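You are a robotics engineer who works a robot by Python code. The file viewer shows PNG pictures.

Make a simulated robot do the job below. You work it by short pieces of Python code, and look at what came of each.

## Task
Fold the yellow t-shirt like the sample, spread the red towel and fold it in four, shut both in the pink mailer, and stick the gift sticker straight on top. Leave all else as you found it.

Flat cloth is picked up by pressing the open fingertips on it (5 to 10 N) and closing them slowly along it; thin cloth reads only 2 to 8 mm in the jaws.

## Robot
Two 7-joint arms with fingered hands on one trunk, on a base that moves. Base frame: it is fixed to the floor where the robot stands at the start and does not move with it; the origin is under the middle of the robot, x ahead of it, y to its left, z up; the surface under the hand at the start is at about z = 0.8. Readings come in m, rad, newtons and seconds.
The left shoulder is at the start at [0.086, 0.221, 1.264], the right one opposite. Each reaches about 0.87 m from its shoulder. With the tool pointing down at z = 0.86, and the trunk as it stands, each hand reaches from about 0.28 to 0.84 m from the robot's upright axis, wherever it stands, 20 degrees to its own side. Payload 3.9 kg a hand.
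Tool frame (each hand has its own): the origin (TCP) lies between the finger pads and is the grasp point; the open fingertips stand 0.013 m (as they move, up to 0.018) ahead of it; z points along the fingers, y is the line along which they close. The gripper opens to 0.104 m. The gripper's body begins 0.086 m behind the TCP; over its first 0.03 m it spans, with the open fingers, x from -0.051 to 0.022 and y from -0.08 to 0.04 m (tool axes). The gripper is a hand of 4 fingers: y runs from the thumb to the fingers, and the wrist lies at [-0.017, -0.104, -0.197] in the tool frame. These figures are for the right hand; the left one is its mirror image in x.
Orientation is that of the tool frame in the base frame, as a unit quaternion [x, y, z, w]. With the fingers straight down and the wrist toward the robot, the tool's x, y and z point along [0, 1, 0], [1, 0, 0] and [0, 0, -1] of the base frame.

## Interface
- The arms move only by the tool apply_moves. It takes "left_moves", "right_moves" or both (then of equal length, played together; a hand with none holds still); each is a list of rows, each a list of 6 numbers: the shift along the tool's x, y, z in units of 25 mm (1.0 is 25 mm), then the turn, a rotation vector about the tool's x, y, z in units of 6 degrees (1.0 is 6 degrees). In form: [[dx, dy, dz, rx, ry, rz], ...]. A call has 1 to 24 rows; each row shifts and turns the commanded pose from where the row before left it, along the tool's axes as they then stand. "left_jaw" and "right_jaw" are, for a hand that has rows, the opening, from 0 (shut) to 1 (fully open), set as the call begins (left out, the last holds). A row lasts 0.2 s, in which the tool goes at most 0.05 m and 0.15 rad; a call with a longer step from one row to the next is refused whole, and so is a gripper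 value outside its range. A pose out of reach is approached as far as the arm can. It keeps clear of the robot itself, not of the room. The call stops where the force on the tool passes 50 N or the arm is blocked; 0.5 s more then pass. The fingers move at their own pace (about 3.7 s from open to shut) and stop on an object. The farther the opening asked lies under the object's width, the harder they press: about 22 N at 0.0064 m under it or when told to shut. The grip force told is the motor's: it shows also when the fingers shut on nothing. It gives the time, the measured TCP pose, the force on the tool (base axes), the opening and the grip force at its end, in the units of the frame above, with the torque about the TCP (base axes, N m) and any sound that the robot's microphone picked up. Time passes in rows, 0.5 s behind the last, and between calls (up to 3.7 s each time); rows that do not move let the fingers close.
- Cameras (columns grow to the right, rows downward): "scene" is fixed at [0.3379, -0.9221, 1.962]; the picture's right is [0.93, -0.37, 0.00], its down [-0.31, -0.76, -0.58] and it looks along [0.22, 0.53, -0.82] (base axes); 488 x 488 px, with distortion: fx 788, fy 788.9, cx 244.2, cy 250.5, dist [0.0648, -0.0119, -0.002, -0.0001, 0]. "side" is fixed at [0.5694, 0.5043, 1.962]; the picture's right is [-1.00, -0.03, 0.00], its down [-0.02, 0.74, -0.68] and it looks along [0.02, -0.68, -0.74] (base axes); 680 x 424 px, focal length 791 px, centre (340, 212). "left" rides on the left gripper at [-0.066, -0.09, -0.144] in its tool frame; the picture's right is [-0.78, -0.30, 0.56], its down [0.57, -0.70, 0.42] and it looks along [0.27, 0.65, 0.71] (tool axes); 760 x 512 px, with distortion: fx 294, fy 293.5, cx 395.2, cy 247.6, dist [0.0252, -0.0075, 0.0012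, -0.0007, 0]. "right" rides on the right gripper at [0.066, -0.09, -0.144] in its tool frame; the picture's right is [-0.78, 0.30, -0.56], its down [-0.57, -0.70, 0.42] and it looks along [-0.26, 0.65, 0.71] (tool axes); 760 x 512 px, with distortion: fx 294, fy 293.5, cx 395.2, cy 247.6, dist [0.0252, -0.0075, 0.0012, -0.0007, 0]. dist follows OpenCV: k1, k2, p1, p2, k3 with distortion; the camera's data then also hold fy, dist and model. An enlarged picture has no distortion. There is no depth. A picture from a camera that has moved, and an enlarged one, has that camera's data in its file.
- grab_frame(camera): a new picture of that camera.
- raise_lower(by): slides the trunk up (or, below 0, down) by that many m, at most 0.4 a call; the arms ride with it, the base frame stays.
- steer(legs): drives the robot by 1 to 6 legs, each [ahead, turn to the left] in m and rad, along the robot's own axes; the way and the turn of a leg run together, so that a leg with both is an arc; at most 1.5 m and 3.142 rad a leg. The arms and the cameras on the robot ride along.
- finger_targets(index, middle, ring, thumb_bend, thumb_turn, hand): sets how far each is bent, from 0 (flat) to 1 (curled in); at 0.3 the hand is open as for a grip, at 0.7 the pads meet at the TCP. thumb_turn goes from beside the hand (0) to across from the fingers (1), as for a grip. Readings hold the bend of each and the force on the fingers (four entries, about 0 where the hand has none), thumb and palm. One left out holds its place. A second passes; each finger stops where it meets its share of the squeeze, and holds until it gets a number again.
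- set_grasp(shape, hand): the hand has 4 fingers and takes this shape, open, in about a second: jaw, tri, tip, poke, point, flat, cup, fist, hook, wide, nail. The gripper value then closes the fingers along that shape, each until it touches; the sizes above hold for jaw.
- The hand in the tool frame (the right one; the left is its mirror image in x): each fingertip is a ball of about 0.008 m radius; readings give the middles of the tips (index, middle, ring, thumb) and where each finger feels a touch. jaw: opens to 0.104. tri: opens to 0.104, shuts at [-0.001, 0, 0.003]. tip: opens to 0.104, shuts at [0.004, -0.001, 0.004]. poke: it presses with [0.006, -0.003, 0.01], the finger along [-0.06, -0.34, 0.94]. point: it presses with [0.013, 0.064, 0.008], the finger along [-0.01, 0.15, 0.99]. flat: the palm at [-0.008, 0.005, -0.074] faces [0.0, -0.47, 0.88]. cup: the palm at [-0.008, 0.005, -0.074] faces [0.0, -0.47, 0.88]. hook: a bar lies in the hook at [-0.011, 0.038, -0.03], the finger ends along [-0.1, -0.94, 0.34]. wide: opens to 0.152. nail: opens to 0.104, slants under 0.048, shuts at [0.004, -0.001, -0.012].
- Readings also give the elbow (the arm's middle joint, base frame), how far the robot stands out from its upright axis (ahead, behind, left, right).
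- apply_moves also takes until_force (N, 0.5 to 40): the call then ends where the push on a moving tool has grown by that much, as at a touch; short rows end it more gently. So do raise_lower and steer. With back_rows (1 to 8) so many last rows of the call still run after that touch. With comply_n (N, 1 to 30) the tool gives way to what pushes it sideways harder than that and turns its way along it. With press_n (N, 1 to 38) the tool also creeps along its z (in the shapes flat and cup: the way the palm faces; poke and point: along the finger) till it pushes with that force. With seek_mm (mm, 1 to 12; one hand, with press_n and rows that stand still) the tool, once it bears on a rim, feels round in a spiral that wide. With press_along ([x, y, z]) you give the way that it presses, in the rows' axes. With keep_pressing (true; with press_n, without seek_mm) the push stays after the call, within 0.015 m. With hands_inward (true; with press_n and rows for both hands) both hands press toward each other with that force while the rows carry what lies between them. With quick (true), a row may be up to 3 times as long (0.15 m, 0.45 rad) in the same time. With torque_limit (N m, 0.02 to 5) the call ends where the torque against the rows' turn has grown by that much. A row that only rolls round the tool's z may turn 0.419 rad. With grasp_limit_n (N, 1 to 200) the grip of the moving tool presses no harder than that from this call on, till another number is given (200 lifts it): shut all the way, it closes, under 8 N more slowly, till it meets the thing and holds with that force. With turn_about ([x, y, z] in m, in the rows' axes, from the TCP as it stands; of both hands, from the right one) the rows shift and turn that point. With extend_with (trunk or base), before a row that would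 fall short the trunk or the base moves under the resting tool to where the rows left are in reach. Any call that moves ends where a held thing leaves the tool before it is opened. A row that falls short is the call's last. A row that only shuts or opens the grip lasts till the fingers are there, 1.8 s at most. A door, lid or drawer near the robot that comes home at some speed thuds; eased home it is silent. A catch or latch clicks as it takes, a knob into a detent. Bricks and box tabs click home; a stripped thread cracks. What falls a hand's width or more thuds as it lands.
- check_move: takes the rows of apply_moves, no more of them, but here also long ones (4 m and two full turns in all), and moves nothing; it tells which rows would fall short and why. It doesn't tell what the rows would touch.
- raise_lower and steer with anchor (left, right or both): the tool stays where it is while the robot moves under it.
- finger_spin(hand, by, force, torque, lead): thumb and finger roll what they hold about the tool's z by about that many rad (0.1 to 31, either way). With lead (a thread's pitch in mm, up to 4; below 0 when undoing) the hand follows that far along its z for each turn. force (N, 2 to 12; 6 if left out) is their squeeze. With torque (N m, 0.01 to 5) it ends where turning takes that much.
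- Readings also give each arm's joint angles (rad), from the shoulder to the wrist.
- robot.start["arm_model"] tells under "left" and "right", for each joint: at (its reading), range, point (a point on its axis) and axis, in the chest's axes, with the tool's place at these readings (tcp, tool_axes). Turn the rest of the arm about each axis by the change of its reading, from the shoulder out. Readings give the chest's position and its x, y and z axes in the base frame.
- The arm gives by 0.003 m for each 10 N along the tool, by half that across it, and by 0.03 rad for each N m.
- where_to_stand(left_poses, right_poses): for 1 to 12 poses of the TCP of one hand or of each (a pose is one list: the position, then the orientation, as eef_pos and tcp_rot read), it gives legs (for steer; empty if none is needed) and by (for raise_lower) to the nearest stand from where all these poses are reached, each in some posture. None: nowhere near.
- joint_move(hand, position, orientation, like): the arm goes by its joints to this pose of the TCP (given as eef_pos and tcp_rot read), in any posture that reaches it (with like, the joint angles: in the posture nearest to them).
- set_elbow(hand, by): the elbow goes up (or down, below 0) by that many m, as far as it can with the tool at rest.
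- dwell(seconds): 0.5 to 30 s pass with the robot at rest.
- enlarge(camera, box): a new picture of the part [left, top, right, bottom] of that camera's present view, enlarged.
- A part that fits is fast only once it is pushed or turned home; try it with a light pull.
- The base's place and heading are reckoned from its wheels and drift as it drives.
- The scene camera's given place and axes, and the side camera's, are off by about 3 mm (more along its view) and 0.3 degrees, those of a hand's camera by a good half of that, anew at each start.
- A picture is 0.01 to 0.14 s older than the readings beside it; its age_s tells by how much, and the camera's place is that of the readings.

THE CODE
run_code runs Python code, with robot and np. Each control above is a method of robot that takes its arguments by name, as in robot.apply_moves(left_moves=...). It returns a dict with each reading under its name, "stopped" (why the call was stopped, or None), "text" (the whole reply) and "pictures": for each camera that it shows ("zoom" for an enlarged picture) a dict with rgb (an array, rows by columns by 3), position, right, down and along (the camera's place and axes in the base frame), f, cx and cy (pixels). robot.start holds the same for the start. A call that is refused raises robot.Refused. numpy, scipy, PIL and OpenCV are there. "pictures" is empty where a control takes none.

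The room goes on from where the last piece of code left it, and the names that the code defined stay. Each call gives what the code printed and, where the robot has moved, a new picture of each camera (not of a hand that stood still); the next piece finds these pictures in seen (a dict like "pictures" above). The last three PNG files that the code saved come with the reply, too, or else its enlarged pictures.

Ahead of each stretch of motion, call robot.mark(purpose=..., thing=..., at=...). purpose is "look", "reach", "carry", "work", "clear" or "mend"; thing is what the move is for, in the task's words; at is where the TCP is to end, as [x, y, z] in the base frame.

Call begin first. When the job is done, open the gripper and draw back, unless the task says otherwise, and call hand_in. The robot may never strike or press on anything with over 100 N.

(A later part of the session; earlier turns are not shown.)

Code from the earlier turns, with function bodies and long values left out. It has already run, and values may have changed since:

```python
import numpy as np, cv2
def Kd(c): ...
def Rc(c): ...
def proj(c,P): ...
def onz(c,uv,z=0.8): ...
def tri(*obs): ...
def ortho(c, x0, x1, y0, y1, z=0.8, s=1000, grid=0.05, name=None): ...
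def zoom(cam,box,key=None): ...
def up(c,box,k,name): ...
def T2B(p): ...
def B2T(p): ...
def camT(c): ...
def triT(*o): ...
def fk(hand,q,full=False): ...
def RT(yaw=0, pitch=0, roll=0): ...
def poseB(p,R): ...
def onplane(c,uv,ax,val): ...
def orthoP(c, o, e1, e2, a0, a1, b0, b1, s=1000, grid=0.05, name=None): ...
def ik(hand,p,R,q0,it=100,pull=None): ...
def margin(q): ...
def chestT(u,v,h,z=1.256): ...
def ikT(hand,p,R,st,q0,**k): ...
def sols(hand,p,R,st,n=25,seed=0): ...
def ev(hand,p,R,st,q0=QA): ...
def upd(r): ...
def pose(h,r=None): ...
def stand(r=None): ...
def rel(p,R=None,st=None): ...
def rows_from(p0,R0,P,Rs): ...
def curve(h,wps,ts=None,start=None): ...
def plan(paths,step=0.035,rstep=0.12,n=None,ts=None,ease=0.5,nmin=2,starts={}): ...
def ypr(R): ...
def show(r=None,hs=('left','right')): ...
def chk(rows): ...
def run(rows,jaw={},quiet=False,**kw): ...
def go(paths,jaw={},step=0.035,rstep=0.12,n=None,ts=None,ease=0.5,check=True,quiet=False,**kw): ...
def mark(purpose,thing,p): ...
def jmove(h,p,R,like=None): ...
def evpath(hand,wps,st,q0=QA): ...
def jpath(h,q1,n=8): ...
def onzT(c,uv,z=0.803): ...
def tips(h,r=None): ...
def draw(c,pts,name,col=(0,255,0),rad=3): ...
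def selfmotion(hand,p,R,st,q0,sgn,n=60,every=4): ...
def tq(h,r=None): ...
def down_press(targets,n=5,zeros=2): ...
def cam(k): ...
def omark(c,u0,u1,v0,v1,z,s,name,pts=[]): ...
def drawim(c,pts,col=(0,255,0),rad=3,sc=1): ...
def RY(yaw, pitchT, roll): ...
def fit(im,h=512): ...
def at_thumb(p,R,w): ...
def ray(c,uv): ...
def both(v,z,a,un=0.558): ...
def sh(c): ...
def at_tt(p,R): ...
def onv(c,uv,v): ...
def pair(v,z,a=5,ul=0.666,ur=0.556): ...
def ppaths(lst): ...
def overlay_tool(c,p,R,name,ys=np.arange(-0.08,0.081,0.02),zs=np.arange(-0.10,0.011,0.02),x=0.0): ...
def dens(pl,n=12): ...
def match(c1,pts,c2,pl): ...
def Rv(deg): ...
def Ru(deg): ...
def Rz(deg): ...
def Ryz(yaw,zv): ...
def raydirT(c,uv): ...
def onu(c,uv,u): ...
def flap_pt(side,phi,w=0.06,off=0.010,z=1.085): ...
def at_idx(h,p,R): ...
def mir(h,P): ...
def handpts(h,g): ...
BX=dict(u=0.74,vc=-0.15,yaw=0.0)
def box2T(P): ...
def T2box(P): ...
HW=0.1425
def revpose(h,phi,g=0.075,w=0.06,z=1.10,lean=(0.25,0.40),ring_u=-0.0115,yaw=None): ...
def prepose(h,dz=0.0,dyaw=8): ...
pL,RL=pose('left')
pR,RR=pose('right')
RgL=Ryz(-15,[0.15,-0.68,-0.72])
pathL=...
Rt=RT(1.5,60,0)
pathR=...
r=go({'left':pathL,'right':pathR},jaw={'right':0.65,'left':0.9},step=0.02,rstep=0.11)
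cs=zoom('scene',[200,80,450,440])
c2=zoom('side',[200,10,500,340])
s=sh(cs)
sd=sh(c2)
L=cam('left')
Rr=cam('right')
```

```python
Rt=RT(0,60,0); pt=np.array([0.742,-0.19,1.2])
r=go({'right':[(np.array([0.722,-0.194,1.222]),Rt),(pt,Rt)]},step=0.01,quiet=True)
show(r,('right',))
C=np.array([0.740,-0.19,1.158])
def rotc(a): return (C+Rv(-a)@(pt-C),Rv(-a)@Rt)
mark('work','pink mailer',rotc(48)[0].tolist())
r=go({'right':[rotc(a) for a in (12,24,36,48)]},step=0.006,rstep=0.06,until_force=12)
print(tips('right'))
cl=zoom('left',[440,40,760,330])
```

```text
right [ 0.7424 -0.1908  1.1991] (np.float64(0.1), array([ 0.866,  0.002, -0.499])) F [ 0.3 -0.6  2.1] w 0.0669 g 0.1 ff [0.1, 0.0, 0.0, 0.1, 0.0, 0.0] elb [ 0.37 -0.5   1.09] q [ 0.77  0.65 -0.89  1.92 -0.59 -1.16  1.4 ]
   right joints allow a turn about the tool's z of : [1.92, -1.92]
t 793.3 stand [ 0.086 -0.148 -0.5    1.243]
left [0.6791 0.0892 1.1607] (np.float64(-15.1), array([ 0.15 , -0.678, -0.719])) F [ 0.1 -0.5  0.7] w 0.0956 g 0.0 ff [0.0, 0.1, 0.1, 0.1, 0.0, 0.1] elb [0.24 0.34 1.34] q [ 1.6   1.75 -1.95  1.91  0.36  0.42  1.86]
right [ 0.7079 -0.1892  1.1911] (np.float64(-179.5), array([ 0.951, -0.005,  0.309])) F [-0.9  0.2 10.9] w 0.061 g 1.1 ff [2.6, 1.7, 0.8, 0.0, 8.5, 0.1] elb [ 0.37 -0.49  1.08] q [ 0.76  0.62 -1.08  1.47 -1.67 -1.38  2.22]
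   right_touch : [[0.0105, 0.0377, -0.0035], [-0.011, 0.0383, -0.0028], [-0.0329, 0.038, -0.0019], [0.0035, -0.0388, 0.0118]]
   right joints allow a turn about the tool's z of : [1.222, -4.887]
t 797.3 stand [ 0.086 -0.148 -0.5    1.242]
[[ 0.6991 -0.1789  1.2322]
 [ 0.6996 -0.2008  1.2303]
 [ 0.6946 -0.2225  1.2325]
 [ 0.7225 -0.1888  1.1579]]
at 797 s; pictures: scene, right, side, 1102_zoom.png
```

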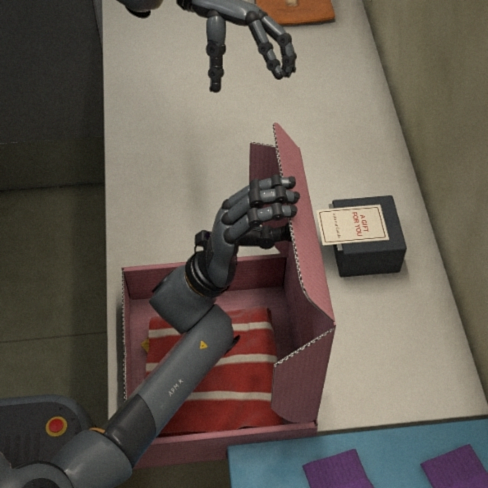

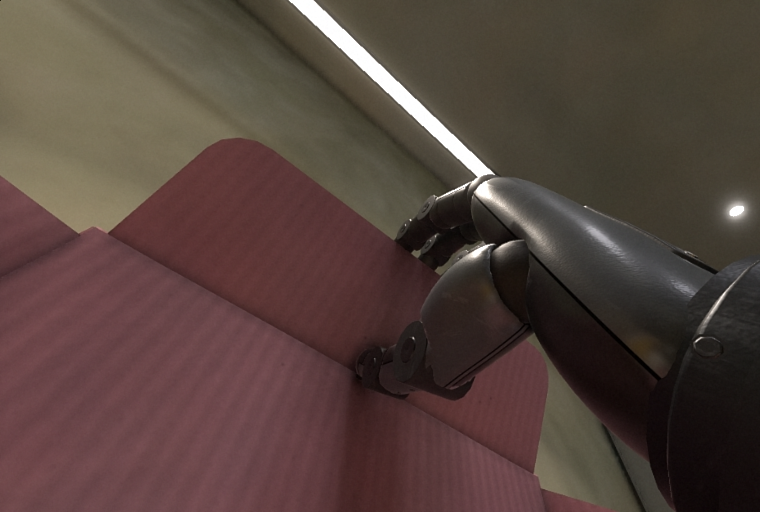

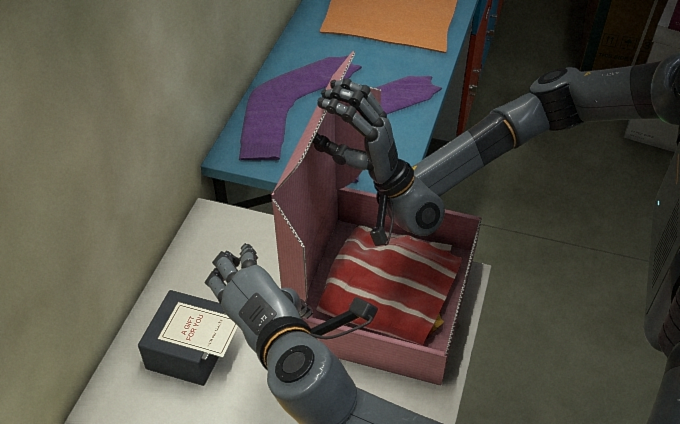

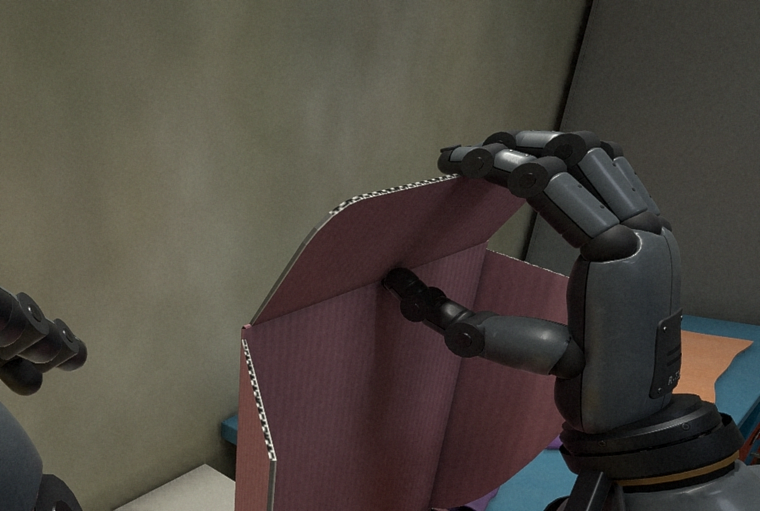

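```python
def tuckpose(psi,w,pitch,uc=0.736,v=-0.19):
    f=np.radians(psi); c_=np.array([uc,v,1.158])+w*np.array([-np.sin(f),0,np.cos(f)])+0.0095*np.array([np.cos(f),0,np.sin(f)])
    R=RT(0,pitch,0); return (c_-R@np.array([0,0.0425,0.005]),R)
path=[tuckpose(42,0.079,100,0.733),tuckpose(56,0.077,91,0.734),tuckpose(72,0.074,84)]
mark('work','pink mailer',tuckpose(110,0.069,78)[0].tolist())
r=go({'right':path},step=0.006,rstep=0.06,until_force=12,quiet=True); show(r,('right',))
cl0=zoom('left',[440,60,760,350])
if max(r['right_finger_forces'][:3] if 'right_finger_forces' in r else [1])>0.3:
    r=go({'right':[tuckpose(90,0.071,80),tuckpose(110,0.069,78)]},step=0.006,rstep=0.06,until_force=12,quiet=True); show(r,('right',))
cl=zoom('left',[440,60,760,350])
```

```text
right [ 0.6597 -0.189   1.1484] (np.float64(1.8), array([ 0.996,  0.003, -0.094])) F [-0.6 -0.4  8.1] w 0.0663 g 0.1 ff [2.5, 0.2, 1.7, 0.0, 0.0, 0.1] elb [ 0.32 -0.52  1.06] q [ 0.57  0.71 -1.07  1.88 -1.36 -1.25  1.87]
   right_touch : [[0.0121, 0.0388, -0.0142], None, [-0.033, 0.0361, -0.002], None]
   right joints allow a turn about the tool's z of : [1.745, -4.538]
t 800.7 stand [ 0.086 -0.148 -0.5    1.243]
right [ 0.6537 -0.1902  1.1025] (np.float64(-0.7), array([ 0.978, -0.001, -0.208])) F [-0.9  1.   7.4] w 0.0669 g 0.1 ff [2.5, 2.0, 0.2, 0.0, 0.0, 0.0] elb [ 0.31 -0.52  1.04] q [ 0.5   0.7  -1.1   1.87 -1.32 -1.24  1.86]
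   right_touch : [[0.0115, 0.0363, 0.0081], [-0.0105, 0.0369, 0.0082], None, None]
   right joints allow a turn about the tool's z of : [1.745, -4.189]
t 803.4 stand [ 0.086 -0.148 -0.5    1.243]
at 803 s; pictures: scene, right, side, 1106_zoom.png, 1109_zoom.png
```

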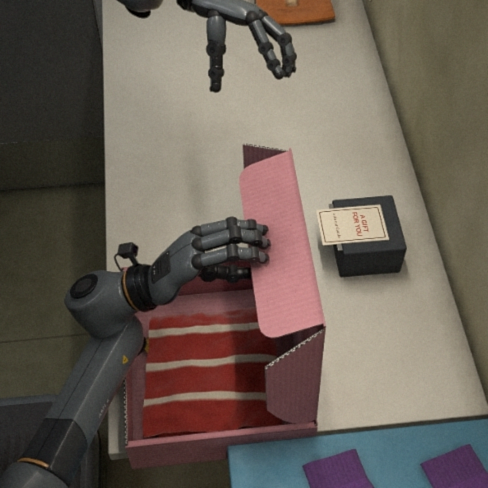

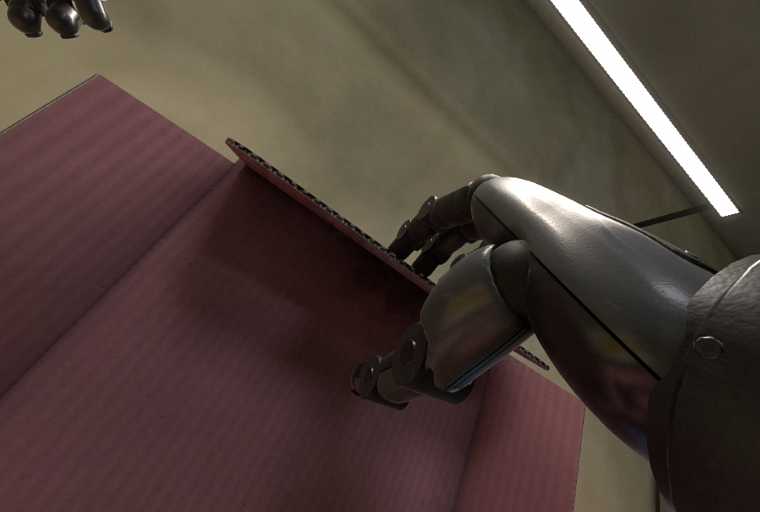

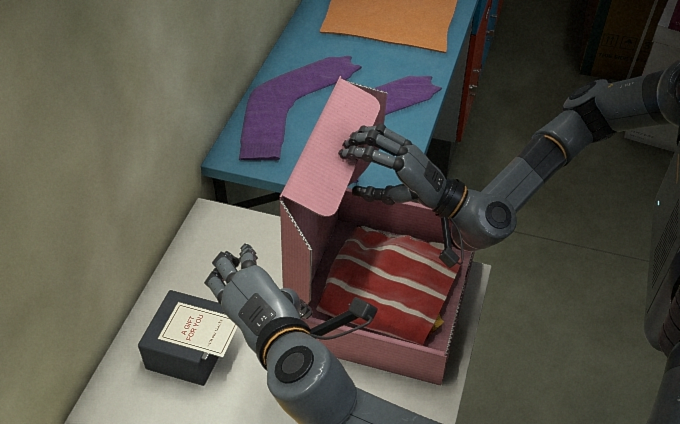

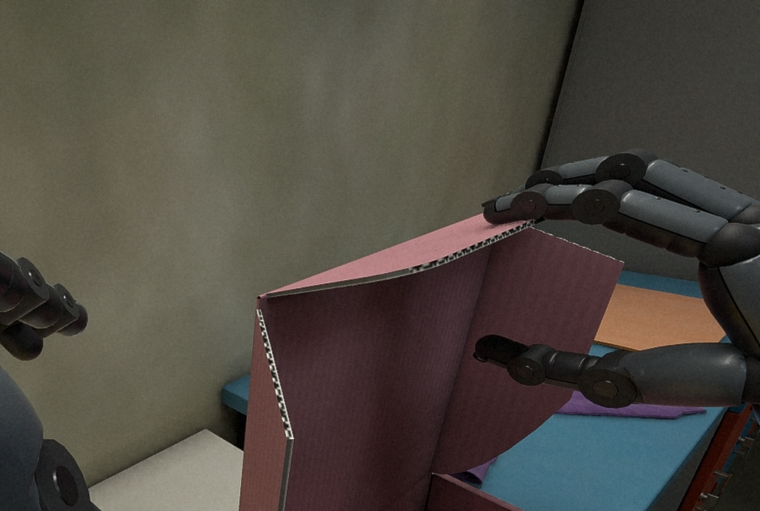

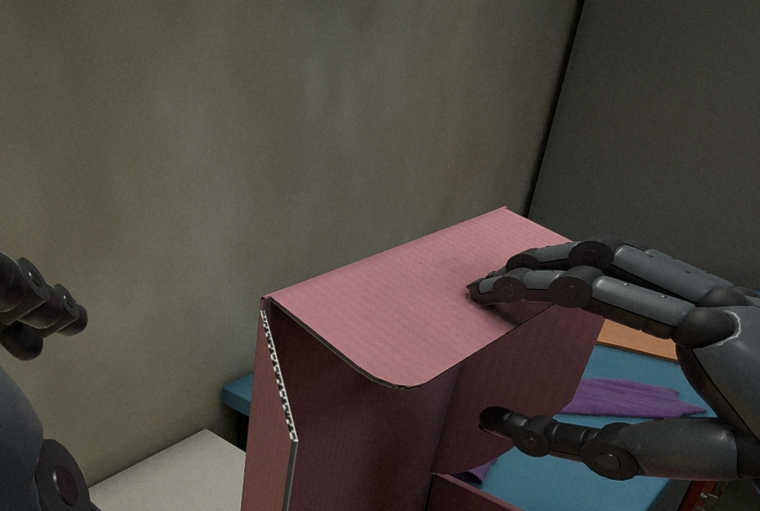

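```python
HZ=0.888
WT={'right':0.032,'left':0.055}
def g2(h,phi,theta,roll=42,r=0.2,wi=0.022,phif=97,extra=0.0,follow=1.0):
    sg=-1 if h=='right' else 1; w=WT[h]
    def thumb(ph):
        f=np.radians(ph); return np.array([-w*np.sin(f)+0.0105*np.cos(f), sg*(HW+w*np.cos(f)+0.0105*np.sin(f)), r])
    tf=thumb(phif)
    # pinch line is horizontal in the upright lid's frame
    dx=0.011-tf[0]; dy=(HW-wi+0.011*np.cos(np.radians(roll)))-abs(tf[1])
    y=np.array([dx,sg*dy,0]); d=np.linalg.norm(y); y/=d
    hz=np.array([-abs(y[1]),-sg*y[0],0]); z=hz*np.sin(np.radians(roll))+np.array([0,0,-np.cos(np.radians(roll))])
    R=np.column_stack([np.cross(y,z),y,z])
    p=thumb(phi)-R@np.array([0,-d/2,0.004])-extra*z
    Q=Rv(-theta)
    return box2T(Q@p+np.array([0,0,HZ])),Rz(BX['yaw'])@Q@R,d-0.016
for h in ('right','left'): print(h,g2(h,97,0)[2], np.round(g2(h,97,0)[1],2))
BX.update(u=0.755,vc=-0.145,yaw=0)
for h in ('right','left'):
    evpath(h,[g2(h,97,t)[:2] for t in (0,20,40,55,65)],stand())
    p,R,g=g2(h,97,65); print({k:np.round(p+R@q,3).tolist() for k,(q,r_) in handpts(h,g).items() if k in ('thumb','tMCP','then','wrist','cam','i','r')})
```

```text
right 0.03251425006945509 [[-0.33  0.9  -0.3 ]
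 [ 0.67  0.44  0.6 ]
 [ 0.67  0.   -0.74]]
left 0.053132884522531454 [[ 0.17  0.97 -0.15]
 [ 0.72 -0.23 -0.65]
 [-0.67  0.   -0.74]]
   right [ 0.745 -0.286  1.091] e0.000 m0.78 j6 axis0.49 elb[ 0.38 -0.54  1.14] q[ 0.8  0.8 -0.4  1.5  1.6 -1.2  0.3]
   right [ 0.676 -0.286  1.075] e0.000 m0.54 j4 axis0.48 elb[ 0.28 -0.59  1.09] q[ 0.4  0.9 -0.2  2.   1.5 -0.9  0.2]
   right [ 0.617 -0.286  1.037] e0.000 m0.27 j4 axis0.44 elb[ 0.18 -0.59  1.05] q[ 0.   0.9 -0.2  2.2  1.3 -0.6 -0.1]
   right [ 0.583 -0.286  0.996] e0.000 m0.23 j4 axis0.38 elb[ 0.11 -0.53  1.01] q[-0.2  0.6 -0.1  2.3  1.5 -0.6 -0.7]
   right [ 0.567 -0.286  0.965] e0.000 m0.30 j4 axis0.32 elb[ 0.08 -0.47  0.98] q[-0.3  0.4  0.   2.2  1.7 -0.7 -1.2]
{'thumb': [0.559, -0.295, 0.943], 'tMCP': [0.519, -0.338, 0.95], 'then': [0.495, -0.373, 0.969], 'i': [0.57, -0.266, 0.982], 'r': [0.601, -0.299, 0.985], 'wrist': [0.43, -0.461, 0.991], 'cam': [0.404, -0.367, 0.973]}
   left [ 0.733 -0.005  1.091] e0.000 m0.81 j4 axis0.50 elb[0.35 0.28 1.13] q[ 0.7  0.9 -0.4  1.7  1.5 -1.1  0.6]
   left [ 0.665 -0.005  1.071] e0.000 m0.38 j4 axis0.49 elb[0.25 0.32 1.1 ] q[ 0.3  1.  -0.3  2.1  1.3 -0.7  0.5]
   left [ 0.608 -0.005  1.03 ] e0.000 m0.25 j4 axis0.46 elb[0.17 0.34 1.12] q[-0.1  1.2 -0.4  2.3  0.6 -0.1  0.7]
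   left [ 0.576 -0.005  0.987] e0.000 m0.40 j4 axis0.42 elb[0.11 0.3  1.06] q[-0.3  0.9 -0.4  2.1  0.1  0.2  0.8]
   left [ 0.562 -0.005  0.954] e0.000 m0.54 j4 axis0.39 elb[0.09 0.26 1.03] q[-0.3  0.7 -0.4  2.  -0.1  0.5  0.7]
{'thumb': [0.55, 0.002, 0.922], 'tMCP': [0.511, 0.041, 0.932], 'then': [0.484, 0.075, 0.945], 'i': [0.571, -0.024, 0.984], 'r': [0.599, 0.011, 0.981], 'wrist': [0.412, 0.161, 0.953], 'cam': [0.393, 0.064, 0.95]}
at 803 s; pictures: none, as the robot has not moved
```

```python
BX.update(u=0.734,vc=-0.200,yaw=1.0)
mark('clear','pink mailer',[0.60,-0.22,1.175])
r=go({'right':[tuckpose(85,0.062,78,0.73),tuckpose(55,0.064,78,0.732),(np.array([0.655,-0.195,1.185]),RT(0,75,0)),(np.array([0.605,-0.22,1.18]),RT(0,68,0))]},step=0.014,quiet=True)
preR=g2('right',52,0,extra=0.05)[:2]; preL=g2('left',36,0,extra=0.05)[:2]; print(preR[0],preL[0])
pathR=[(np.array([0.595,-0.35,1.19]),Ryz(8,[0.7,0.3,-0.65])),(np.array([0.67,-0.44,1.185]),Ryz(16,[0.25,0.58,-0.77])),(np.array([0.755,-0.43,1.155]),preR[1]),preR]
pL,RL=pose('left')
pathL=[(pL+(preL[0]-pL)*t,preL[1] if t>0.6 else RL) for t in (0.2,0.45,0.75,1.0)]
mark('reach','pink mailer',g2('right',52,0)[0].tolist())
r=go({'right':pathR,'left':pathL},jaw={'right':0.33,'left':0.53},step=0.025)
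cs=zoom('scene',[200,80,450,440]); c2=zoom('side',[200,10,500,340])
```

```text
[ 0.7558 -0.3928  1.1281] [0.7489 0.0196 1.1281]
NOT RUN: right hand would fall short: row 5, 6, 7, 8, 15 (row 5: joint 4 at its end (1 is at the shoulder); short by 0.019 m and 0.07 rad; another posture of the arm reaches the last pose; with extend_with the robot looks for a place from which the rows are in reach)
at 807 s; pictures: scene, right, side, 1114_zoom.png, 1115_zoom.png
```

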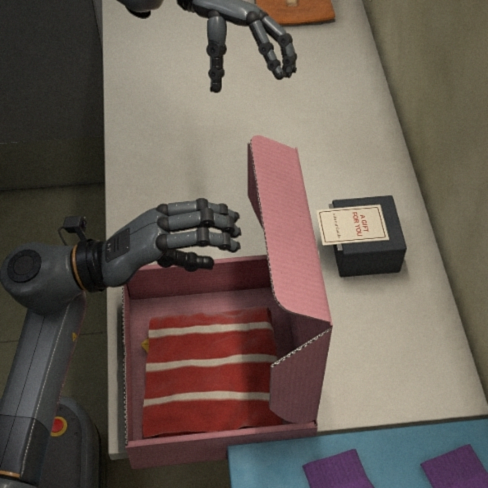

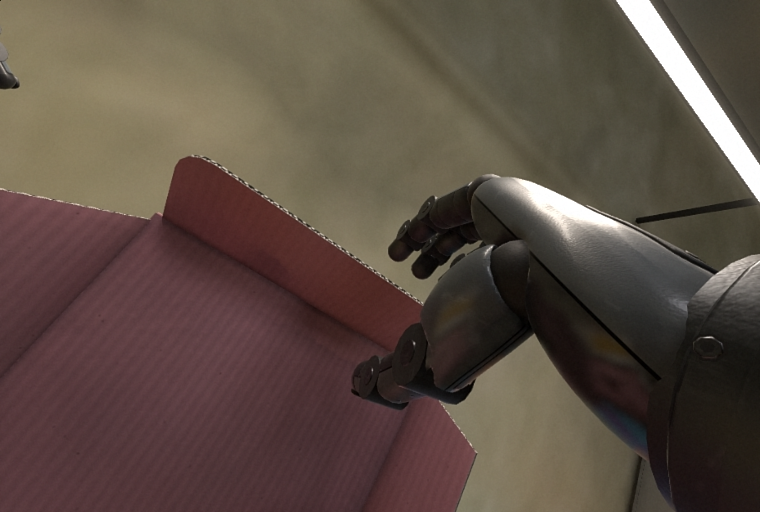

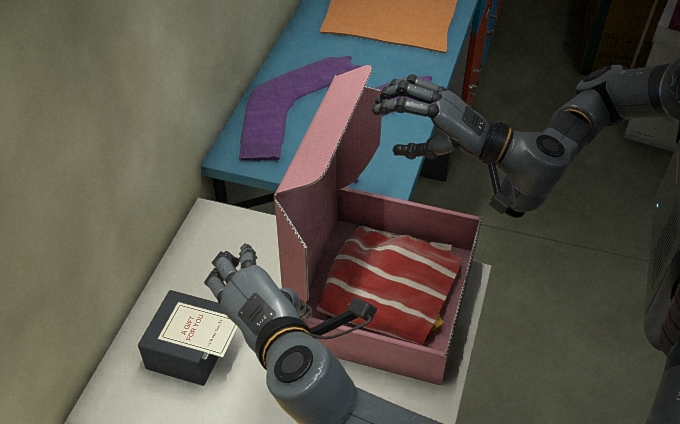

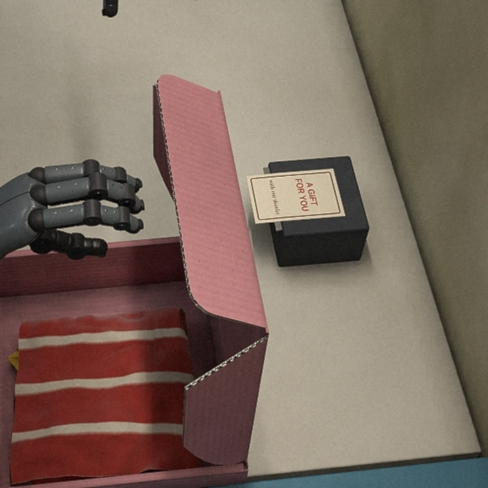

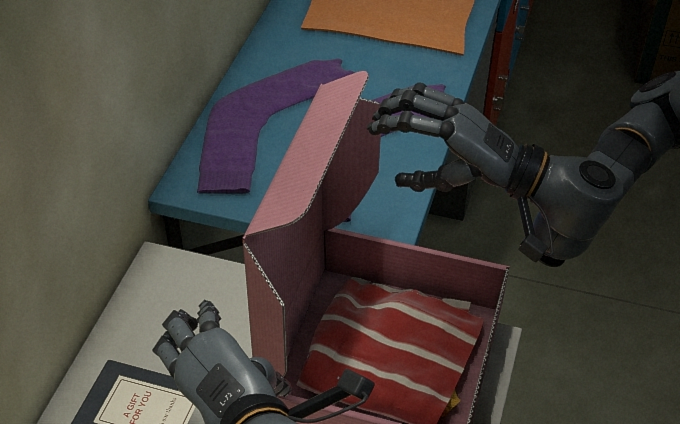

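```python
BX.update(u=0.732,vc=-0.200,yaw=1.0)
preR=g2('right',52,0,extra=0.05)[:2]; preL=g2('left',36,0,extra=0.05)[:2]
pL,RL=pose('left')
pathL=[(pL+(preL[0]-pL)*t,preL[1] if t>0.6 else RL) for t in (0.2,0.45,0.75,1.0)]
pathR=[(np.array([0.625,-0.24,1.24]),Ryz(8,[0.78,0.22,-0.58])),(np.array([0.68,-0.335,1.255]),Ryz(18,[0.42,0.45,-0.79])),(np.array([0.735,-0.41,1.19]),Ryz(25,[-0.05,0.58,-0.81])),preR]
rows=plan({'right':pathR,'left':pathL},step=0.025); print(len(rows['right']),chk(rows))
show(None)
```

```text
22 every row is in reach
left [0.6798 0.0894 1.1603] (np.float64(-15.1), array([ 0.149, -0.679, -0.719])) F [ 0.2 -0.   0.7] w 0.0956 g 0.0 ff [0.0, 0.0, 0.0, 0.0, 0.0, 0.0] elb [0.24 0.34 1.34] q [ 1.6   1.75 -1.95  1.91  0.37  0.42  1.85]
right [ 0.6069 -0.2209  1.1778] (np.float64(-0.8), array([ 0.924, -0.004, -0.382])) F [ 0.3 -0.3  2.2] w 0.0659 g 0.0 ff [0.1, 0.0, 0.1, 0.0, 0.1, 0.1] elb [ 0.29 -0.55  1.06] q [ 0.45  0.81 -0.97  2.3  -0.96 -1.29  1.47]
   right joints allow a turn about the tool's z of : [1.571, -1.396]
t 807.0 stand [ 0.086 -0.148 -0.5    1.243]
at 807 s; pictures: scene, side
```

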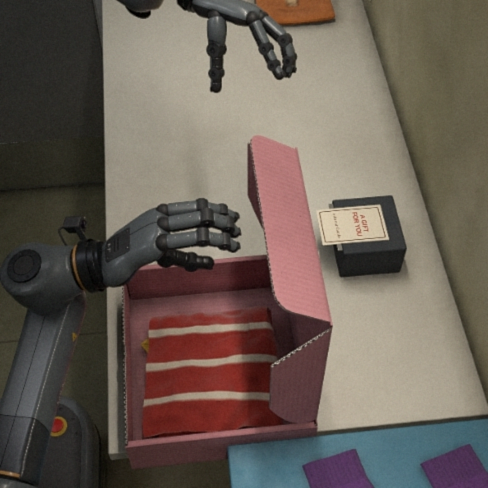

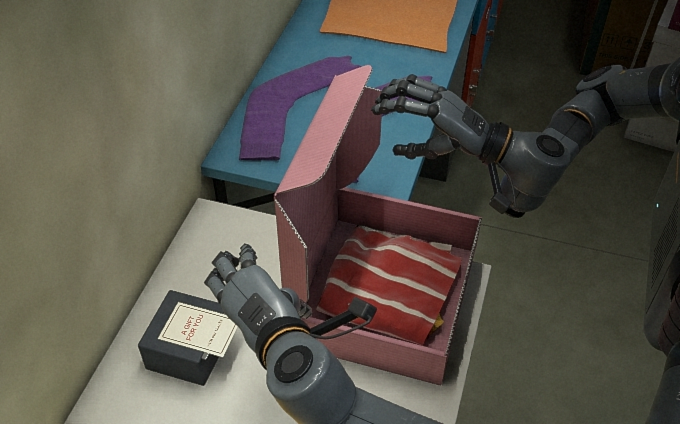

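```python
mark('reach','pink mailer',g2('right',52,0)[0].tolist())
r=run(rows,jaw={'right':0.33,'left':0.53})
for h in ('left','right'): print(np.round([T2box(t) for t in tips(h)],3))
L=cam('left'); Rr=cam('right'); cs=zoom('scene',[200,80,450,440]); c2=zoom('side',[200,10,500,340])
```

```text
left [0.7473 0.0198 1.1281] (np.float64(-13.6), array([-0.156, -0.648, -0.745])) F [ 0.1 -0.1  0.5] w 0.0545 g 0.1 ff [0.2, 0.0, 0.0, 0.1, 0.1, 0.1] elb [0.36 0.27 1.37] q [ 1.86  1.26 -2.25  1.46  0.15  0.6   2.56]
right [ 0.7534 -0.3921  1.1275] (np.float64(25.8), array([-0.29 ,  0.601, -0.745])) F [-0.5  0.3  0.8] w 0.0352 g 0.1 ff [0.1, 0.0, 0.1, 0.0, 0.1, 0.0] elb [ 0.37 -0.57  1.21] q [ 0.99  1.02 -0.52  1.2   1.96 -1.31  0.05]
   left joints allow a turn about the tool's z of : [1.222, -0.349]
   right joints allow a turn about the tool's z of : [1.92, -0.524]
t 811.9 stand [ 0.086 -0.148 -0.5    1.243]
[[ 0.05   0.201  1.132]
 [ 0.054  0.216  1.118]
 [ 0.059  0.235  1.106]
 [-0.017  0.227  1.126]]
[[ 0.036 -0.174  1.13 ]
 [ 0.041 -0.187  1.117]
 [ 0.052 -0.203  1.106]
 [-0.007 -0.201  1.126]]
at 812 s; pictures: scene, right, left, side, 1122_zoom.png, 1123_zoom.png
```

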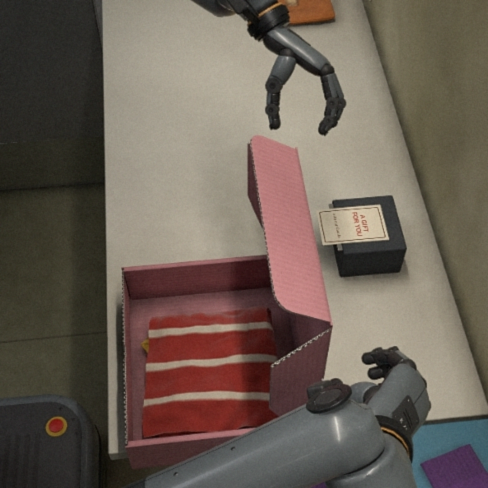

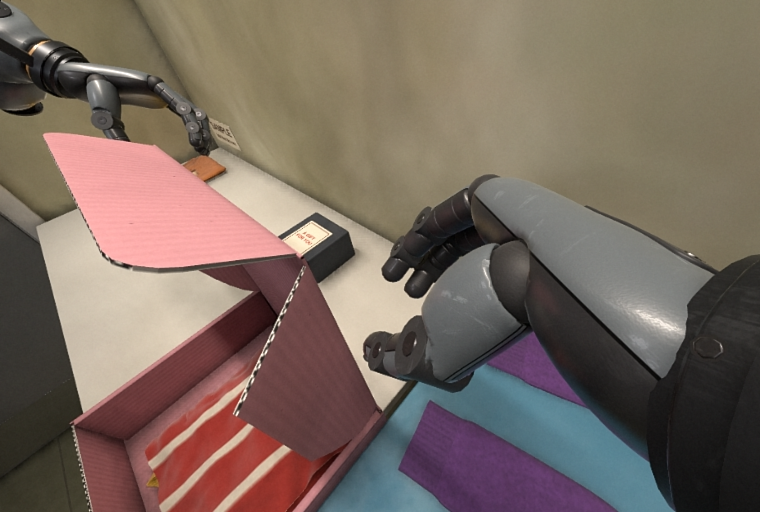

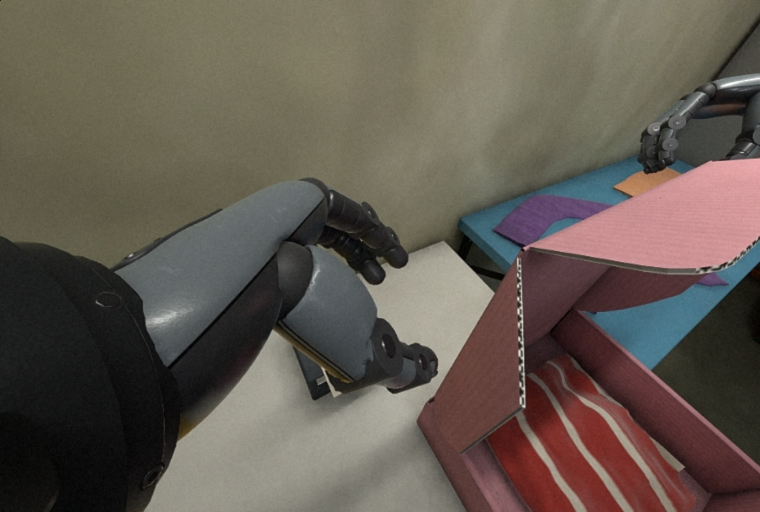

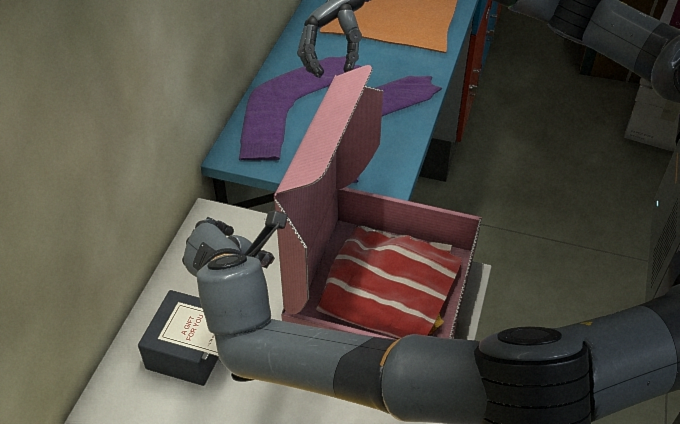

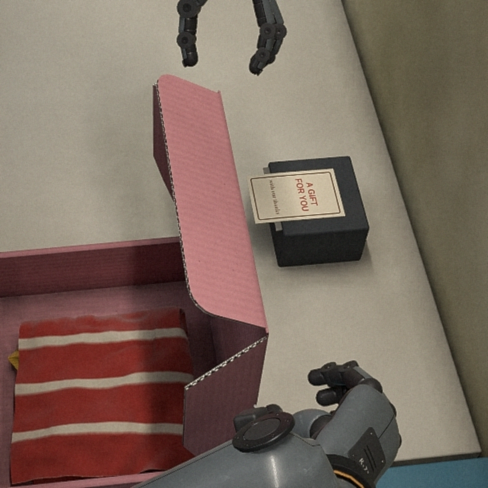

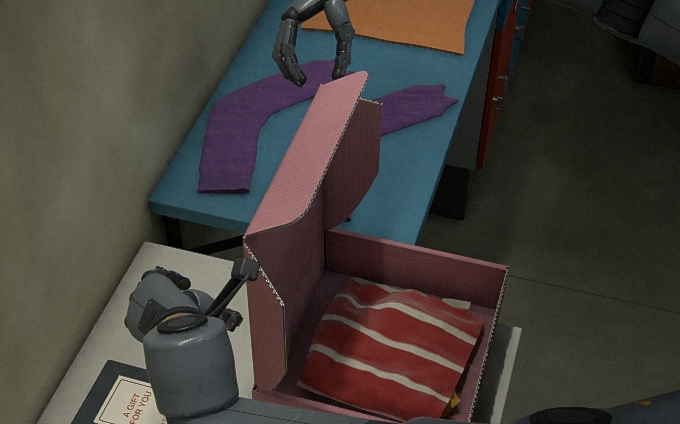

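```python
s=sh(cs); sd=sh(c2)
print('TR',np.round(T2box(np.ravel(onzT(Rr,(305,258),1.159))),4),np.round(T2box(triT((Rr,(305,258)),(s,(267,332)))[0]),4))
print('TL',np.round(T2box(np.ravel(onzT(L,(522,250),1.159))),4),np.round(T2box(triT((L,(522,250)),(sd,(245,237)))[0]),4))
print('R tip',np.round(T2box(triT((Rr,(236,414)),(s,(186,389)))[0]),4),'L tip',np.round(T2box(triT((L,(522,407)),(sd,(283,304)))[0]),4))
print('hingeR',np.round(T2box(np.ravel(onzT(Rr,(380,412),0.888))),4),'hingeL',np.round(T2box(np.ravel(onzT(L,(429,402),0.888))),4))
old=dict(BX); new=dict(u=0.752,vc=-0.148,yaw=0.0)
P={}
for h,ph in (('right',52),('left',36)):
    BX.update(old); P[h]=[g2(h,ph,0)[:2],g2(h,97,0)[:2]]
    BX.update(new); P[h]+=[g2(h,97,t)[:2] for t in (0,20,40,55,65)]
BX.update(old)
rows=plan(P,n=24); print(chk(rows))
```

```text
TR [-0.0019 -0.1473  1.159 ] [-0.0023 -0.1418  1.1542]
TL [0.0024 0.1459 1.159 ] [0.0147 0.1119 1.1308]
R tip [-0.0772 -0.1649  1.1125] L tip [-0.0586  0.1975  1.1325]
hingeR [-0.0021 -0.1555  0.888 ] hingeL [0.0036 0.1528 0.888 ]
every row is in reach
at 812 s; pictures: scene, side
```

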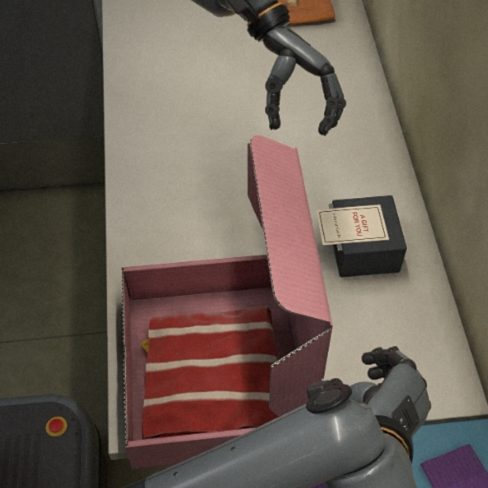

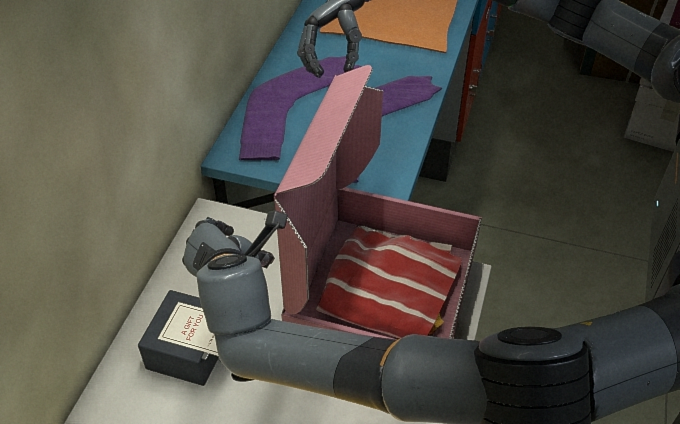

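```python
BX.update(u=0.7325,vc=-0.2005,yaw=0.2)
P={'right':[g2('right',ph,0)[:2] for ph in (55,69,83,98)],'left':[g2('left',ph,0)[:2] for ph in (40,54,76,96)]}
mark('work','pink mailer',P['right'][-1][0].tolist())
r=go({h:P[h][:1] for h in P},step=0.015,quiet=True)
r=go({h:P[h][1:] for h in P},step=0.005,until_force=10)
for h in ('left','right'): print(np.round([T2box(t) for t in tips(h)],3))
cs=zoom('scene',[200,80,450,440]); c2=zoom('side',[200,10,500,340])
```

```text
left [ 0.7107 -0.0579  1.0913] (np.float64(-14.4), array([-0.168, -0.646, -0.745])) F [0.5 2.8 0.1] w 0.0547 g 0.1 ff [0.0, 0.0, 0.0, 0.0, 2.9, 0.0] elb [0.36 0.27 1.36] q [ 1.82  1.23 -2.18  1.69  0.15  0.34  2.54]
right [ 0.7238 -0.3414  1.0908] (np.float64(24.9), array([-0.281,  0.605, -0.745])) F [-0.  -1.5 -0.1] w 0.0353 g 0.0 ff [0.0, 0.0, 0.1, 0.1, 2.0, 0.0] elb [ 0.35 -0.59  1.19] q [ 0.85  1.08 -0.56  1.5   1.94 -1.11  0.18]
   left_touch : [None, None, None, [-0.005, -0.0369, 0.0102]]
   right_touch : [None, None, None, [0.0045, -0.0275, 0.0096]]
   left joints allow a turn about the tool's z of : [1.745, -0.349]
   right joints allow a turn about the tool's z of : [2.269, -1.047]
t 817.0 stand [ 0.086 -0.148 -0.5    1.242]
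[[ 0.009  0.124  1.095]
 [ 0.014  0.14   1.081]
 [ 0.018  0.158  1.069]
 [-0.057  0.15   1.089]]
[[ 0.008 -0.122  1.093]
 [ 0.014 -0.136  1.08 ]
 [ 0.024 -0.151  1.069]
 [-0.035 -0.152  1.089]]
at 817 s; pictures: scene, right, left, side, 1131_zoom.png, 1132_zoom.png
```

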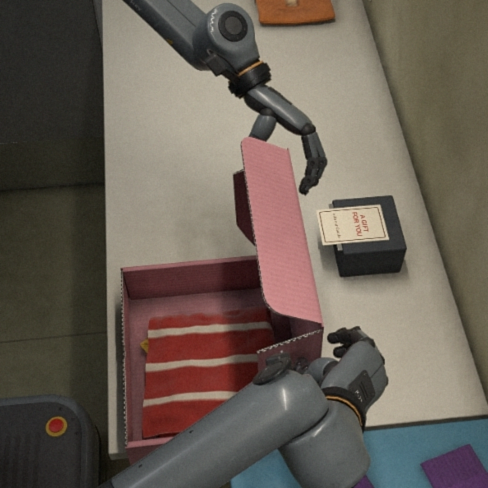

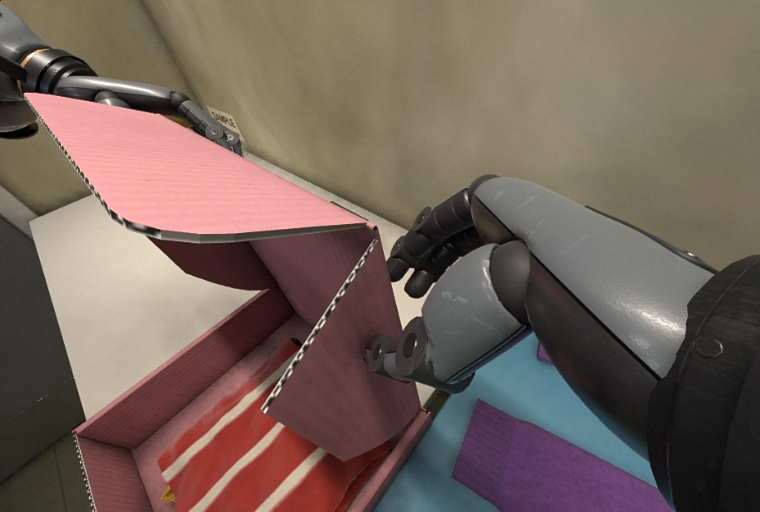

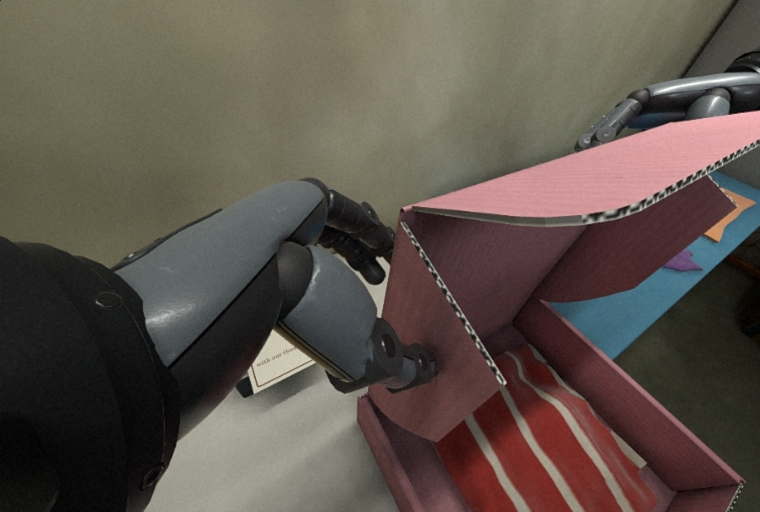

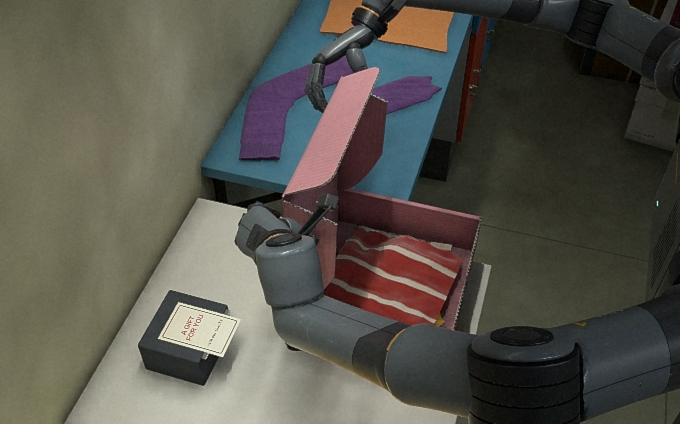

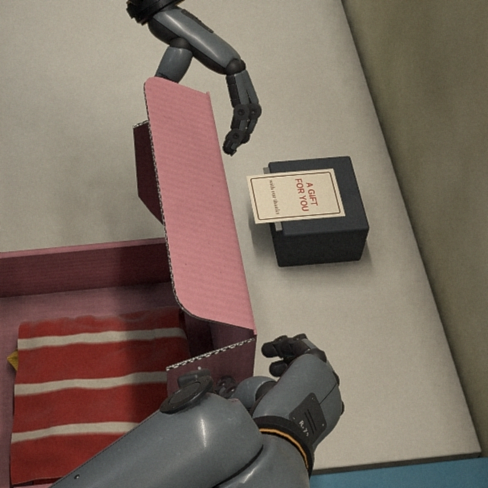

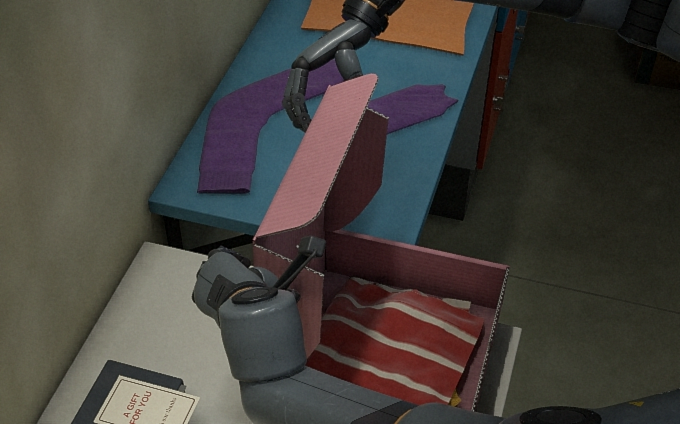

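```python
s=sh(cs); sd=sh(c2); L=cam('left'); Rr=cam('right')
def tb(x): return np.round(T2box(np.ravel(x)),4)
print('TR',tb(onzT(Rr,(374,227),1.158)),tb(triT((Rr,(374,227)),(s,(255,333)))[0]))
print('TL',tb(onzT(L,(404,209),1.158)))
print('R tip',tb(triT((Rr,(264,411)),(L,(710,175)))[0]),tb(onzT(Rr,(264,411),1.121)),'R knee',tb(triT((Rr,(345,461)),(L,(737,206)))[0]))
print('L tip',tb(triT((L,(503,385)),(s,(134,126)))[0]),tb(onzT(L,(503,385),1.121)),'L knee',tb(triT((L,(436,441)),(Rr,(186,272)))[0]))
print('hingeR',tb(onzT(Rr,(427,411),0.888)),'hingeL',tb(onzT(L,(362,398),0.888)))
```

```text
TR [-0.0117 -0.1431  1.158 ] [-0.0141 -0.145   1.161 ]
TL [-0.0108  0.1427  1.158 ]
R tip [-0.0702 -0.1547  1.1314] [-0.0874 -0.1501  1.121 ] R knee [-0.0804 -0.1825  1.1076]
L tip [-0.0884  0.1365  1.1173] [-0.088   0.1387  1.121 ] L knee [-0.0846  0.1368  0.9954]
hingeR [ 0.0009 -0.1538  0.888 ] hingeL [-0.0013  0.1519  0.888 ]
at 817 s; pictures: none, as the robot has not moved
```

```python
old=dict(BX); P={'right':[],'left':[]}
for u_,v_,yw,phR,phL in ((0.742,-0.172,0.1,102,98),(0.752,-0.144,0,103,99),(0.752,-0.147,0,103,99)):
    BX.update(u=u_,vc=v_,yaw=yw); P['right'].append(g2('right',phR,0)[:2]); P['left'].append(g2('left',phL,0)[:2])
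mark('carry','pink mailer',P['right'][-1][0].tolist())
r=go({h:P[h][:2] for h in P},step=0.005,until_force=10)
cs=zoom('scene',[100,70,450,440]); c2=zoom('side',[200,10,500,340]); L=cam('left'); Rr=cam('right')
```

```text
left [ 0.7301 -0.0062  1.0913] (np.float64(-14.6), array([-0.172, -0.652, -0.739])) F [-0.6  2.4  0.8] w 0.0543 g 0.0 ff [0.0, 0.0, 0.0, 0.0, 2.6, 0.0] elb [0.36 0.27 1.35] q [ 1.77  1.26 -2.18  1.56  0.16  0.49  2.49]
right [ 0.7416 -0.2825  1.0912] (np.float64(25.0), array([-0.28 ,  0.611, -0.741])) F [ 0.2 -2.5  0.3] w 0.0352 g 0.0 ff [0.0, 0.0, 0.0, 0.1, 2.7, 0.1] elb [ 0.37 -0.56  1.18] q [ 0.93  0.97 -0.63  1.48  1.84 -1.06  0.28]
   left_touch : [None, None, None, [-0.0051, -0.0367, 0.0105]]
   right_touch : [None, None, None, [0.0038, -0.0207, 0.0065]]
   left joints allow a turn about the tool's z of : [1.396, -0.349]
   right joints allow a turn about the tool's z of : [2.094, -1.047]
t 820.7 stand [ 0.086 -0.148 -0.5    1.242]
at 821 s; pictures: scene, right, left, side, 1138_zoom.png, 1139_zoom.png
```

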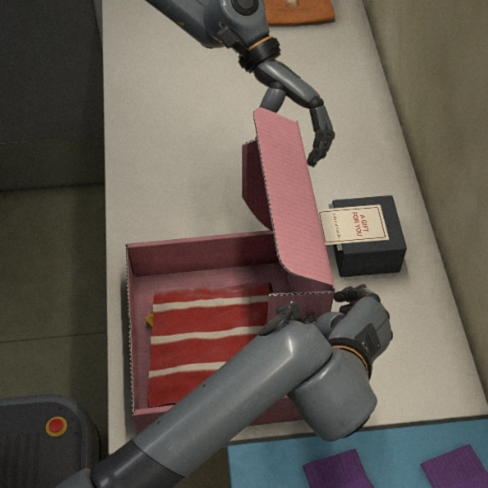

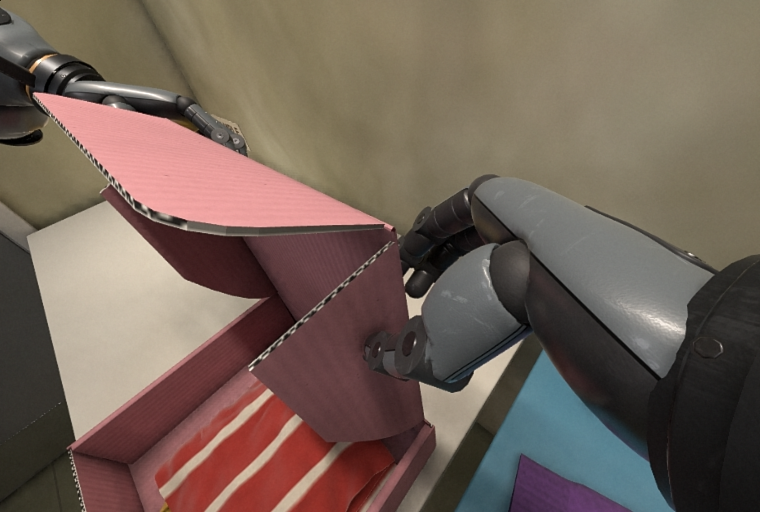

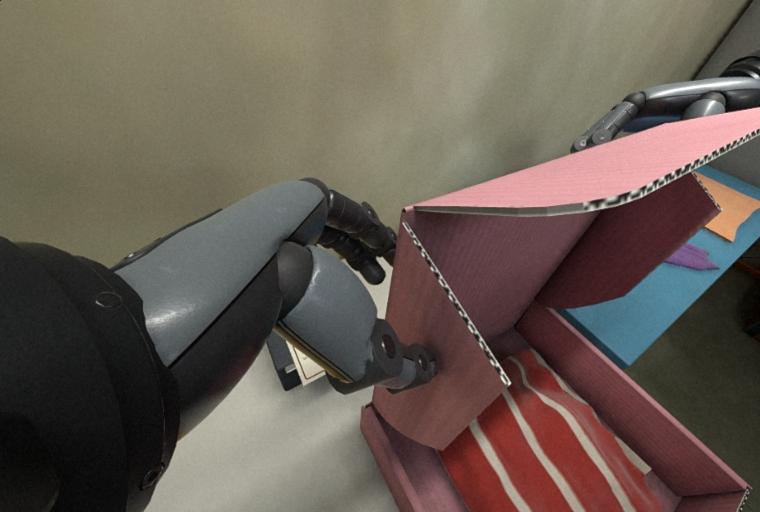

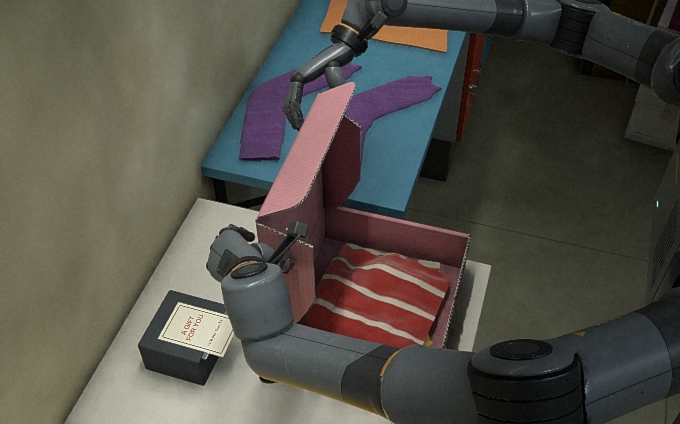

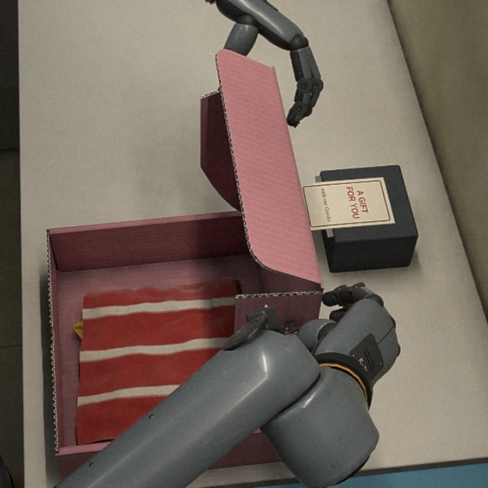

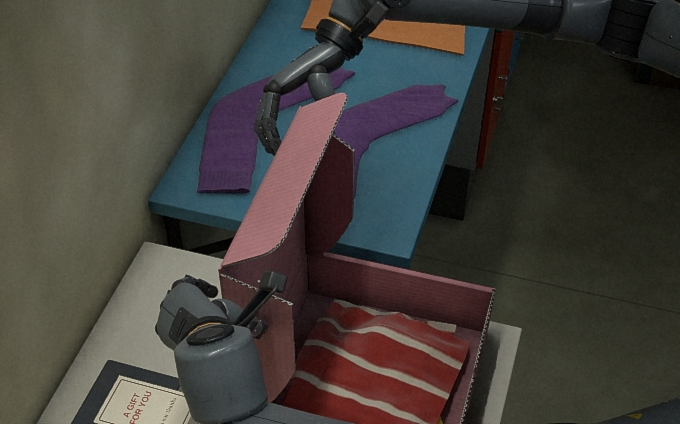

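```python
s=sh(cs); sd=sh(c2)
T_=lambda x:np.round(np.ravel(x),4)
print('TR',T_(onzT(Rr,(390,228),1.159)),'TL',T_(onzT(L,(406,209),1.159)))
print('R tip',T_(onzT(Rr,(249,368),1.123)),T_(triT((Rr,(249,368)),(s,(236,296)))[0]))
print('L tip',T_(onzT(L,(508,386),1.123)))
print('hingeR',T_(onzT(Rr,(431,423),0.888)),'hingeL',T_(onzT(L,(364,406),0.888)))
print('FL',T_(onzT(s,(47,230),0.888)),T_(onzT(Rr,(68,448),0.888)),'FR',T_(onzT(sd,(495,289),0.888)),T_(onzT(L,(750,487),0.888)))
print(tips('left'),tips('right'))
```

```text
TR [ 0.7424 -0.2919  1.159 ] TL [ 0.7395 -0.0059  1.159 ]
R tip [ 0.6681 -0.2726  1.123 ] [ 0.6671 -0.2667  1.1146]
L tip [ 0.662  -0.0106  1.123 ]
hingeR [ 0.7461 -0.3036  0.888 ] hingeL [0.7412 0.0031 0.888 ]
FL [ 0.4657 -0.0037  0.888 ] [ 0.466  -0.0121  0.888 ] FR [ 0.4696 -0.3124  0.888 ] [ 0.4736 -0.3097  0.888 ]
[[ 0.7609 -0.0251  1.095 ]
 [ 0.7652 -0.0093  1.081 ]
 [ 0.7696  0.0089  1.0688]
 [ 0.6942  0.0011  1.0893]] [[ 0.759  -0.2637  1.0939]
 [ 0.765  -0.2772  1.0809]
 [ 0.7754 -0.2925  1.0693]
 [ 0.7171 -0.2917  1.0898]]
at 821 s; pictures: none, as the robot has not moved
```

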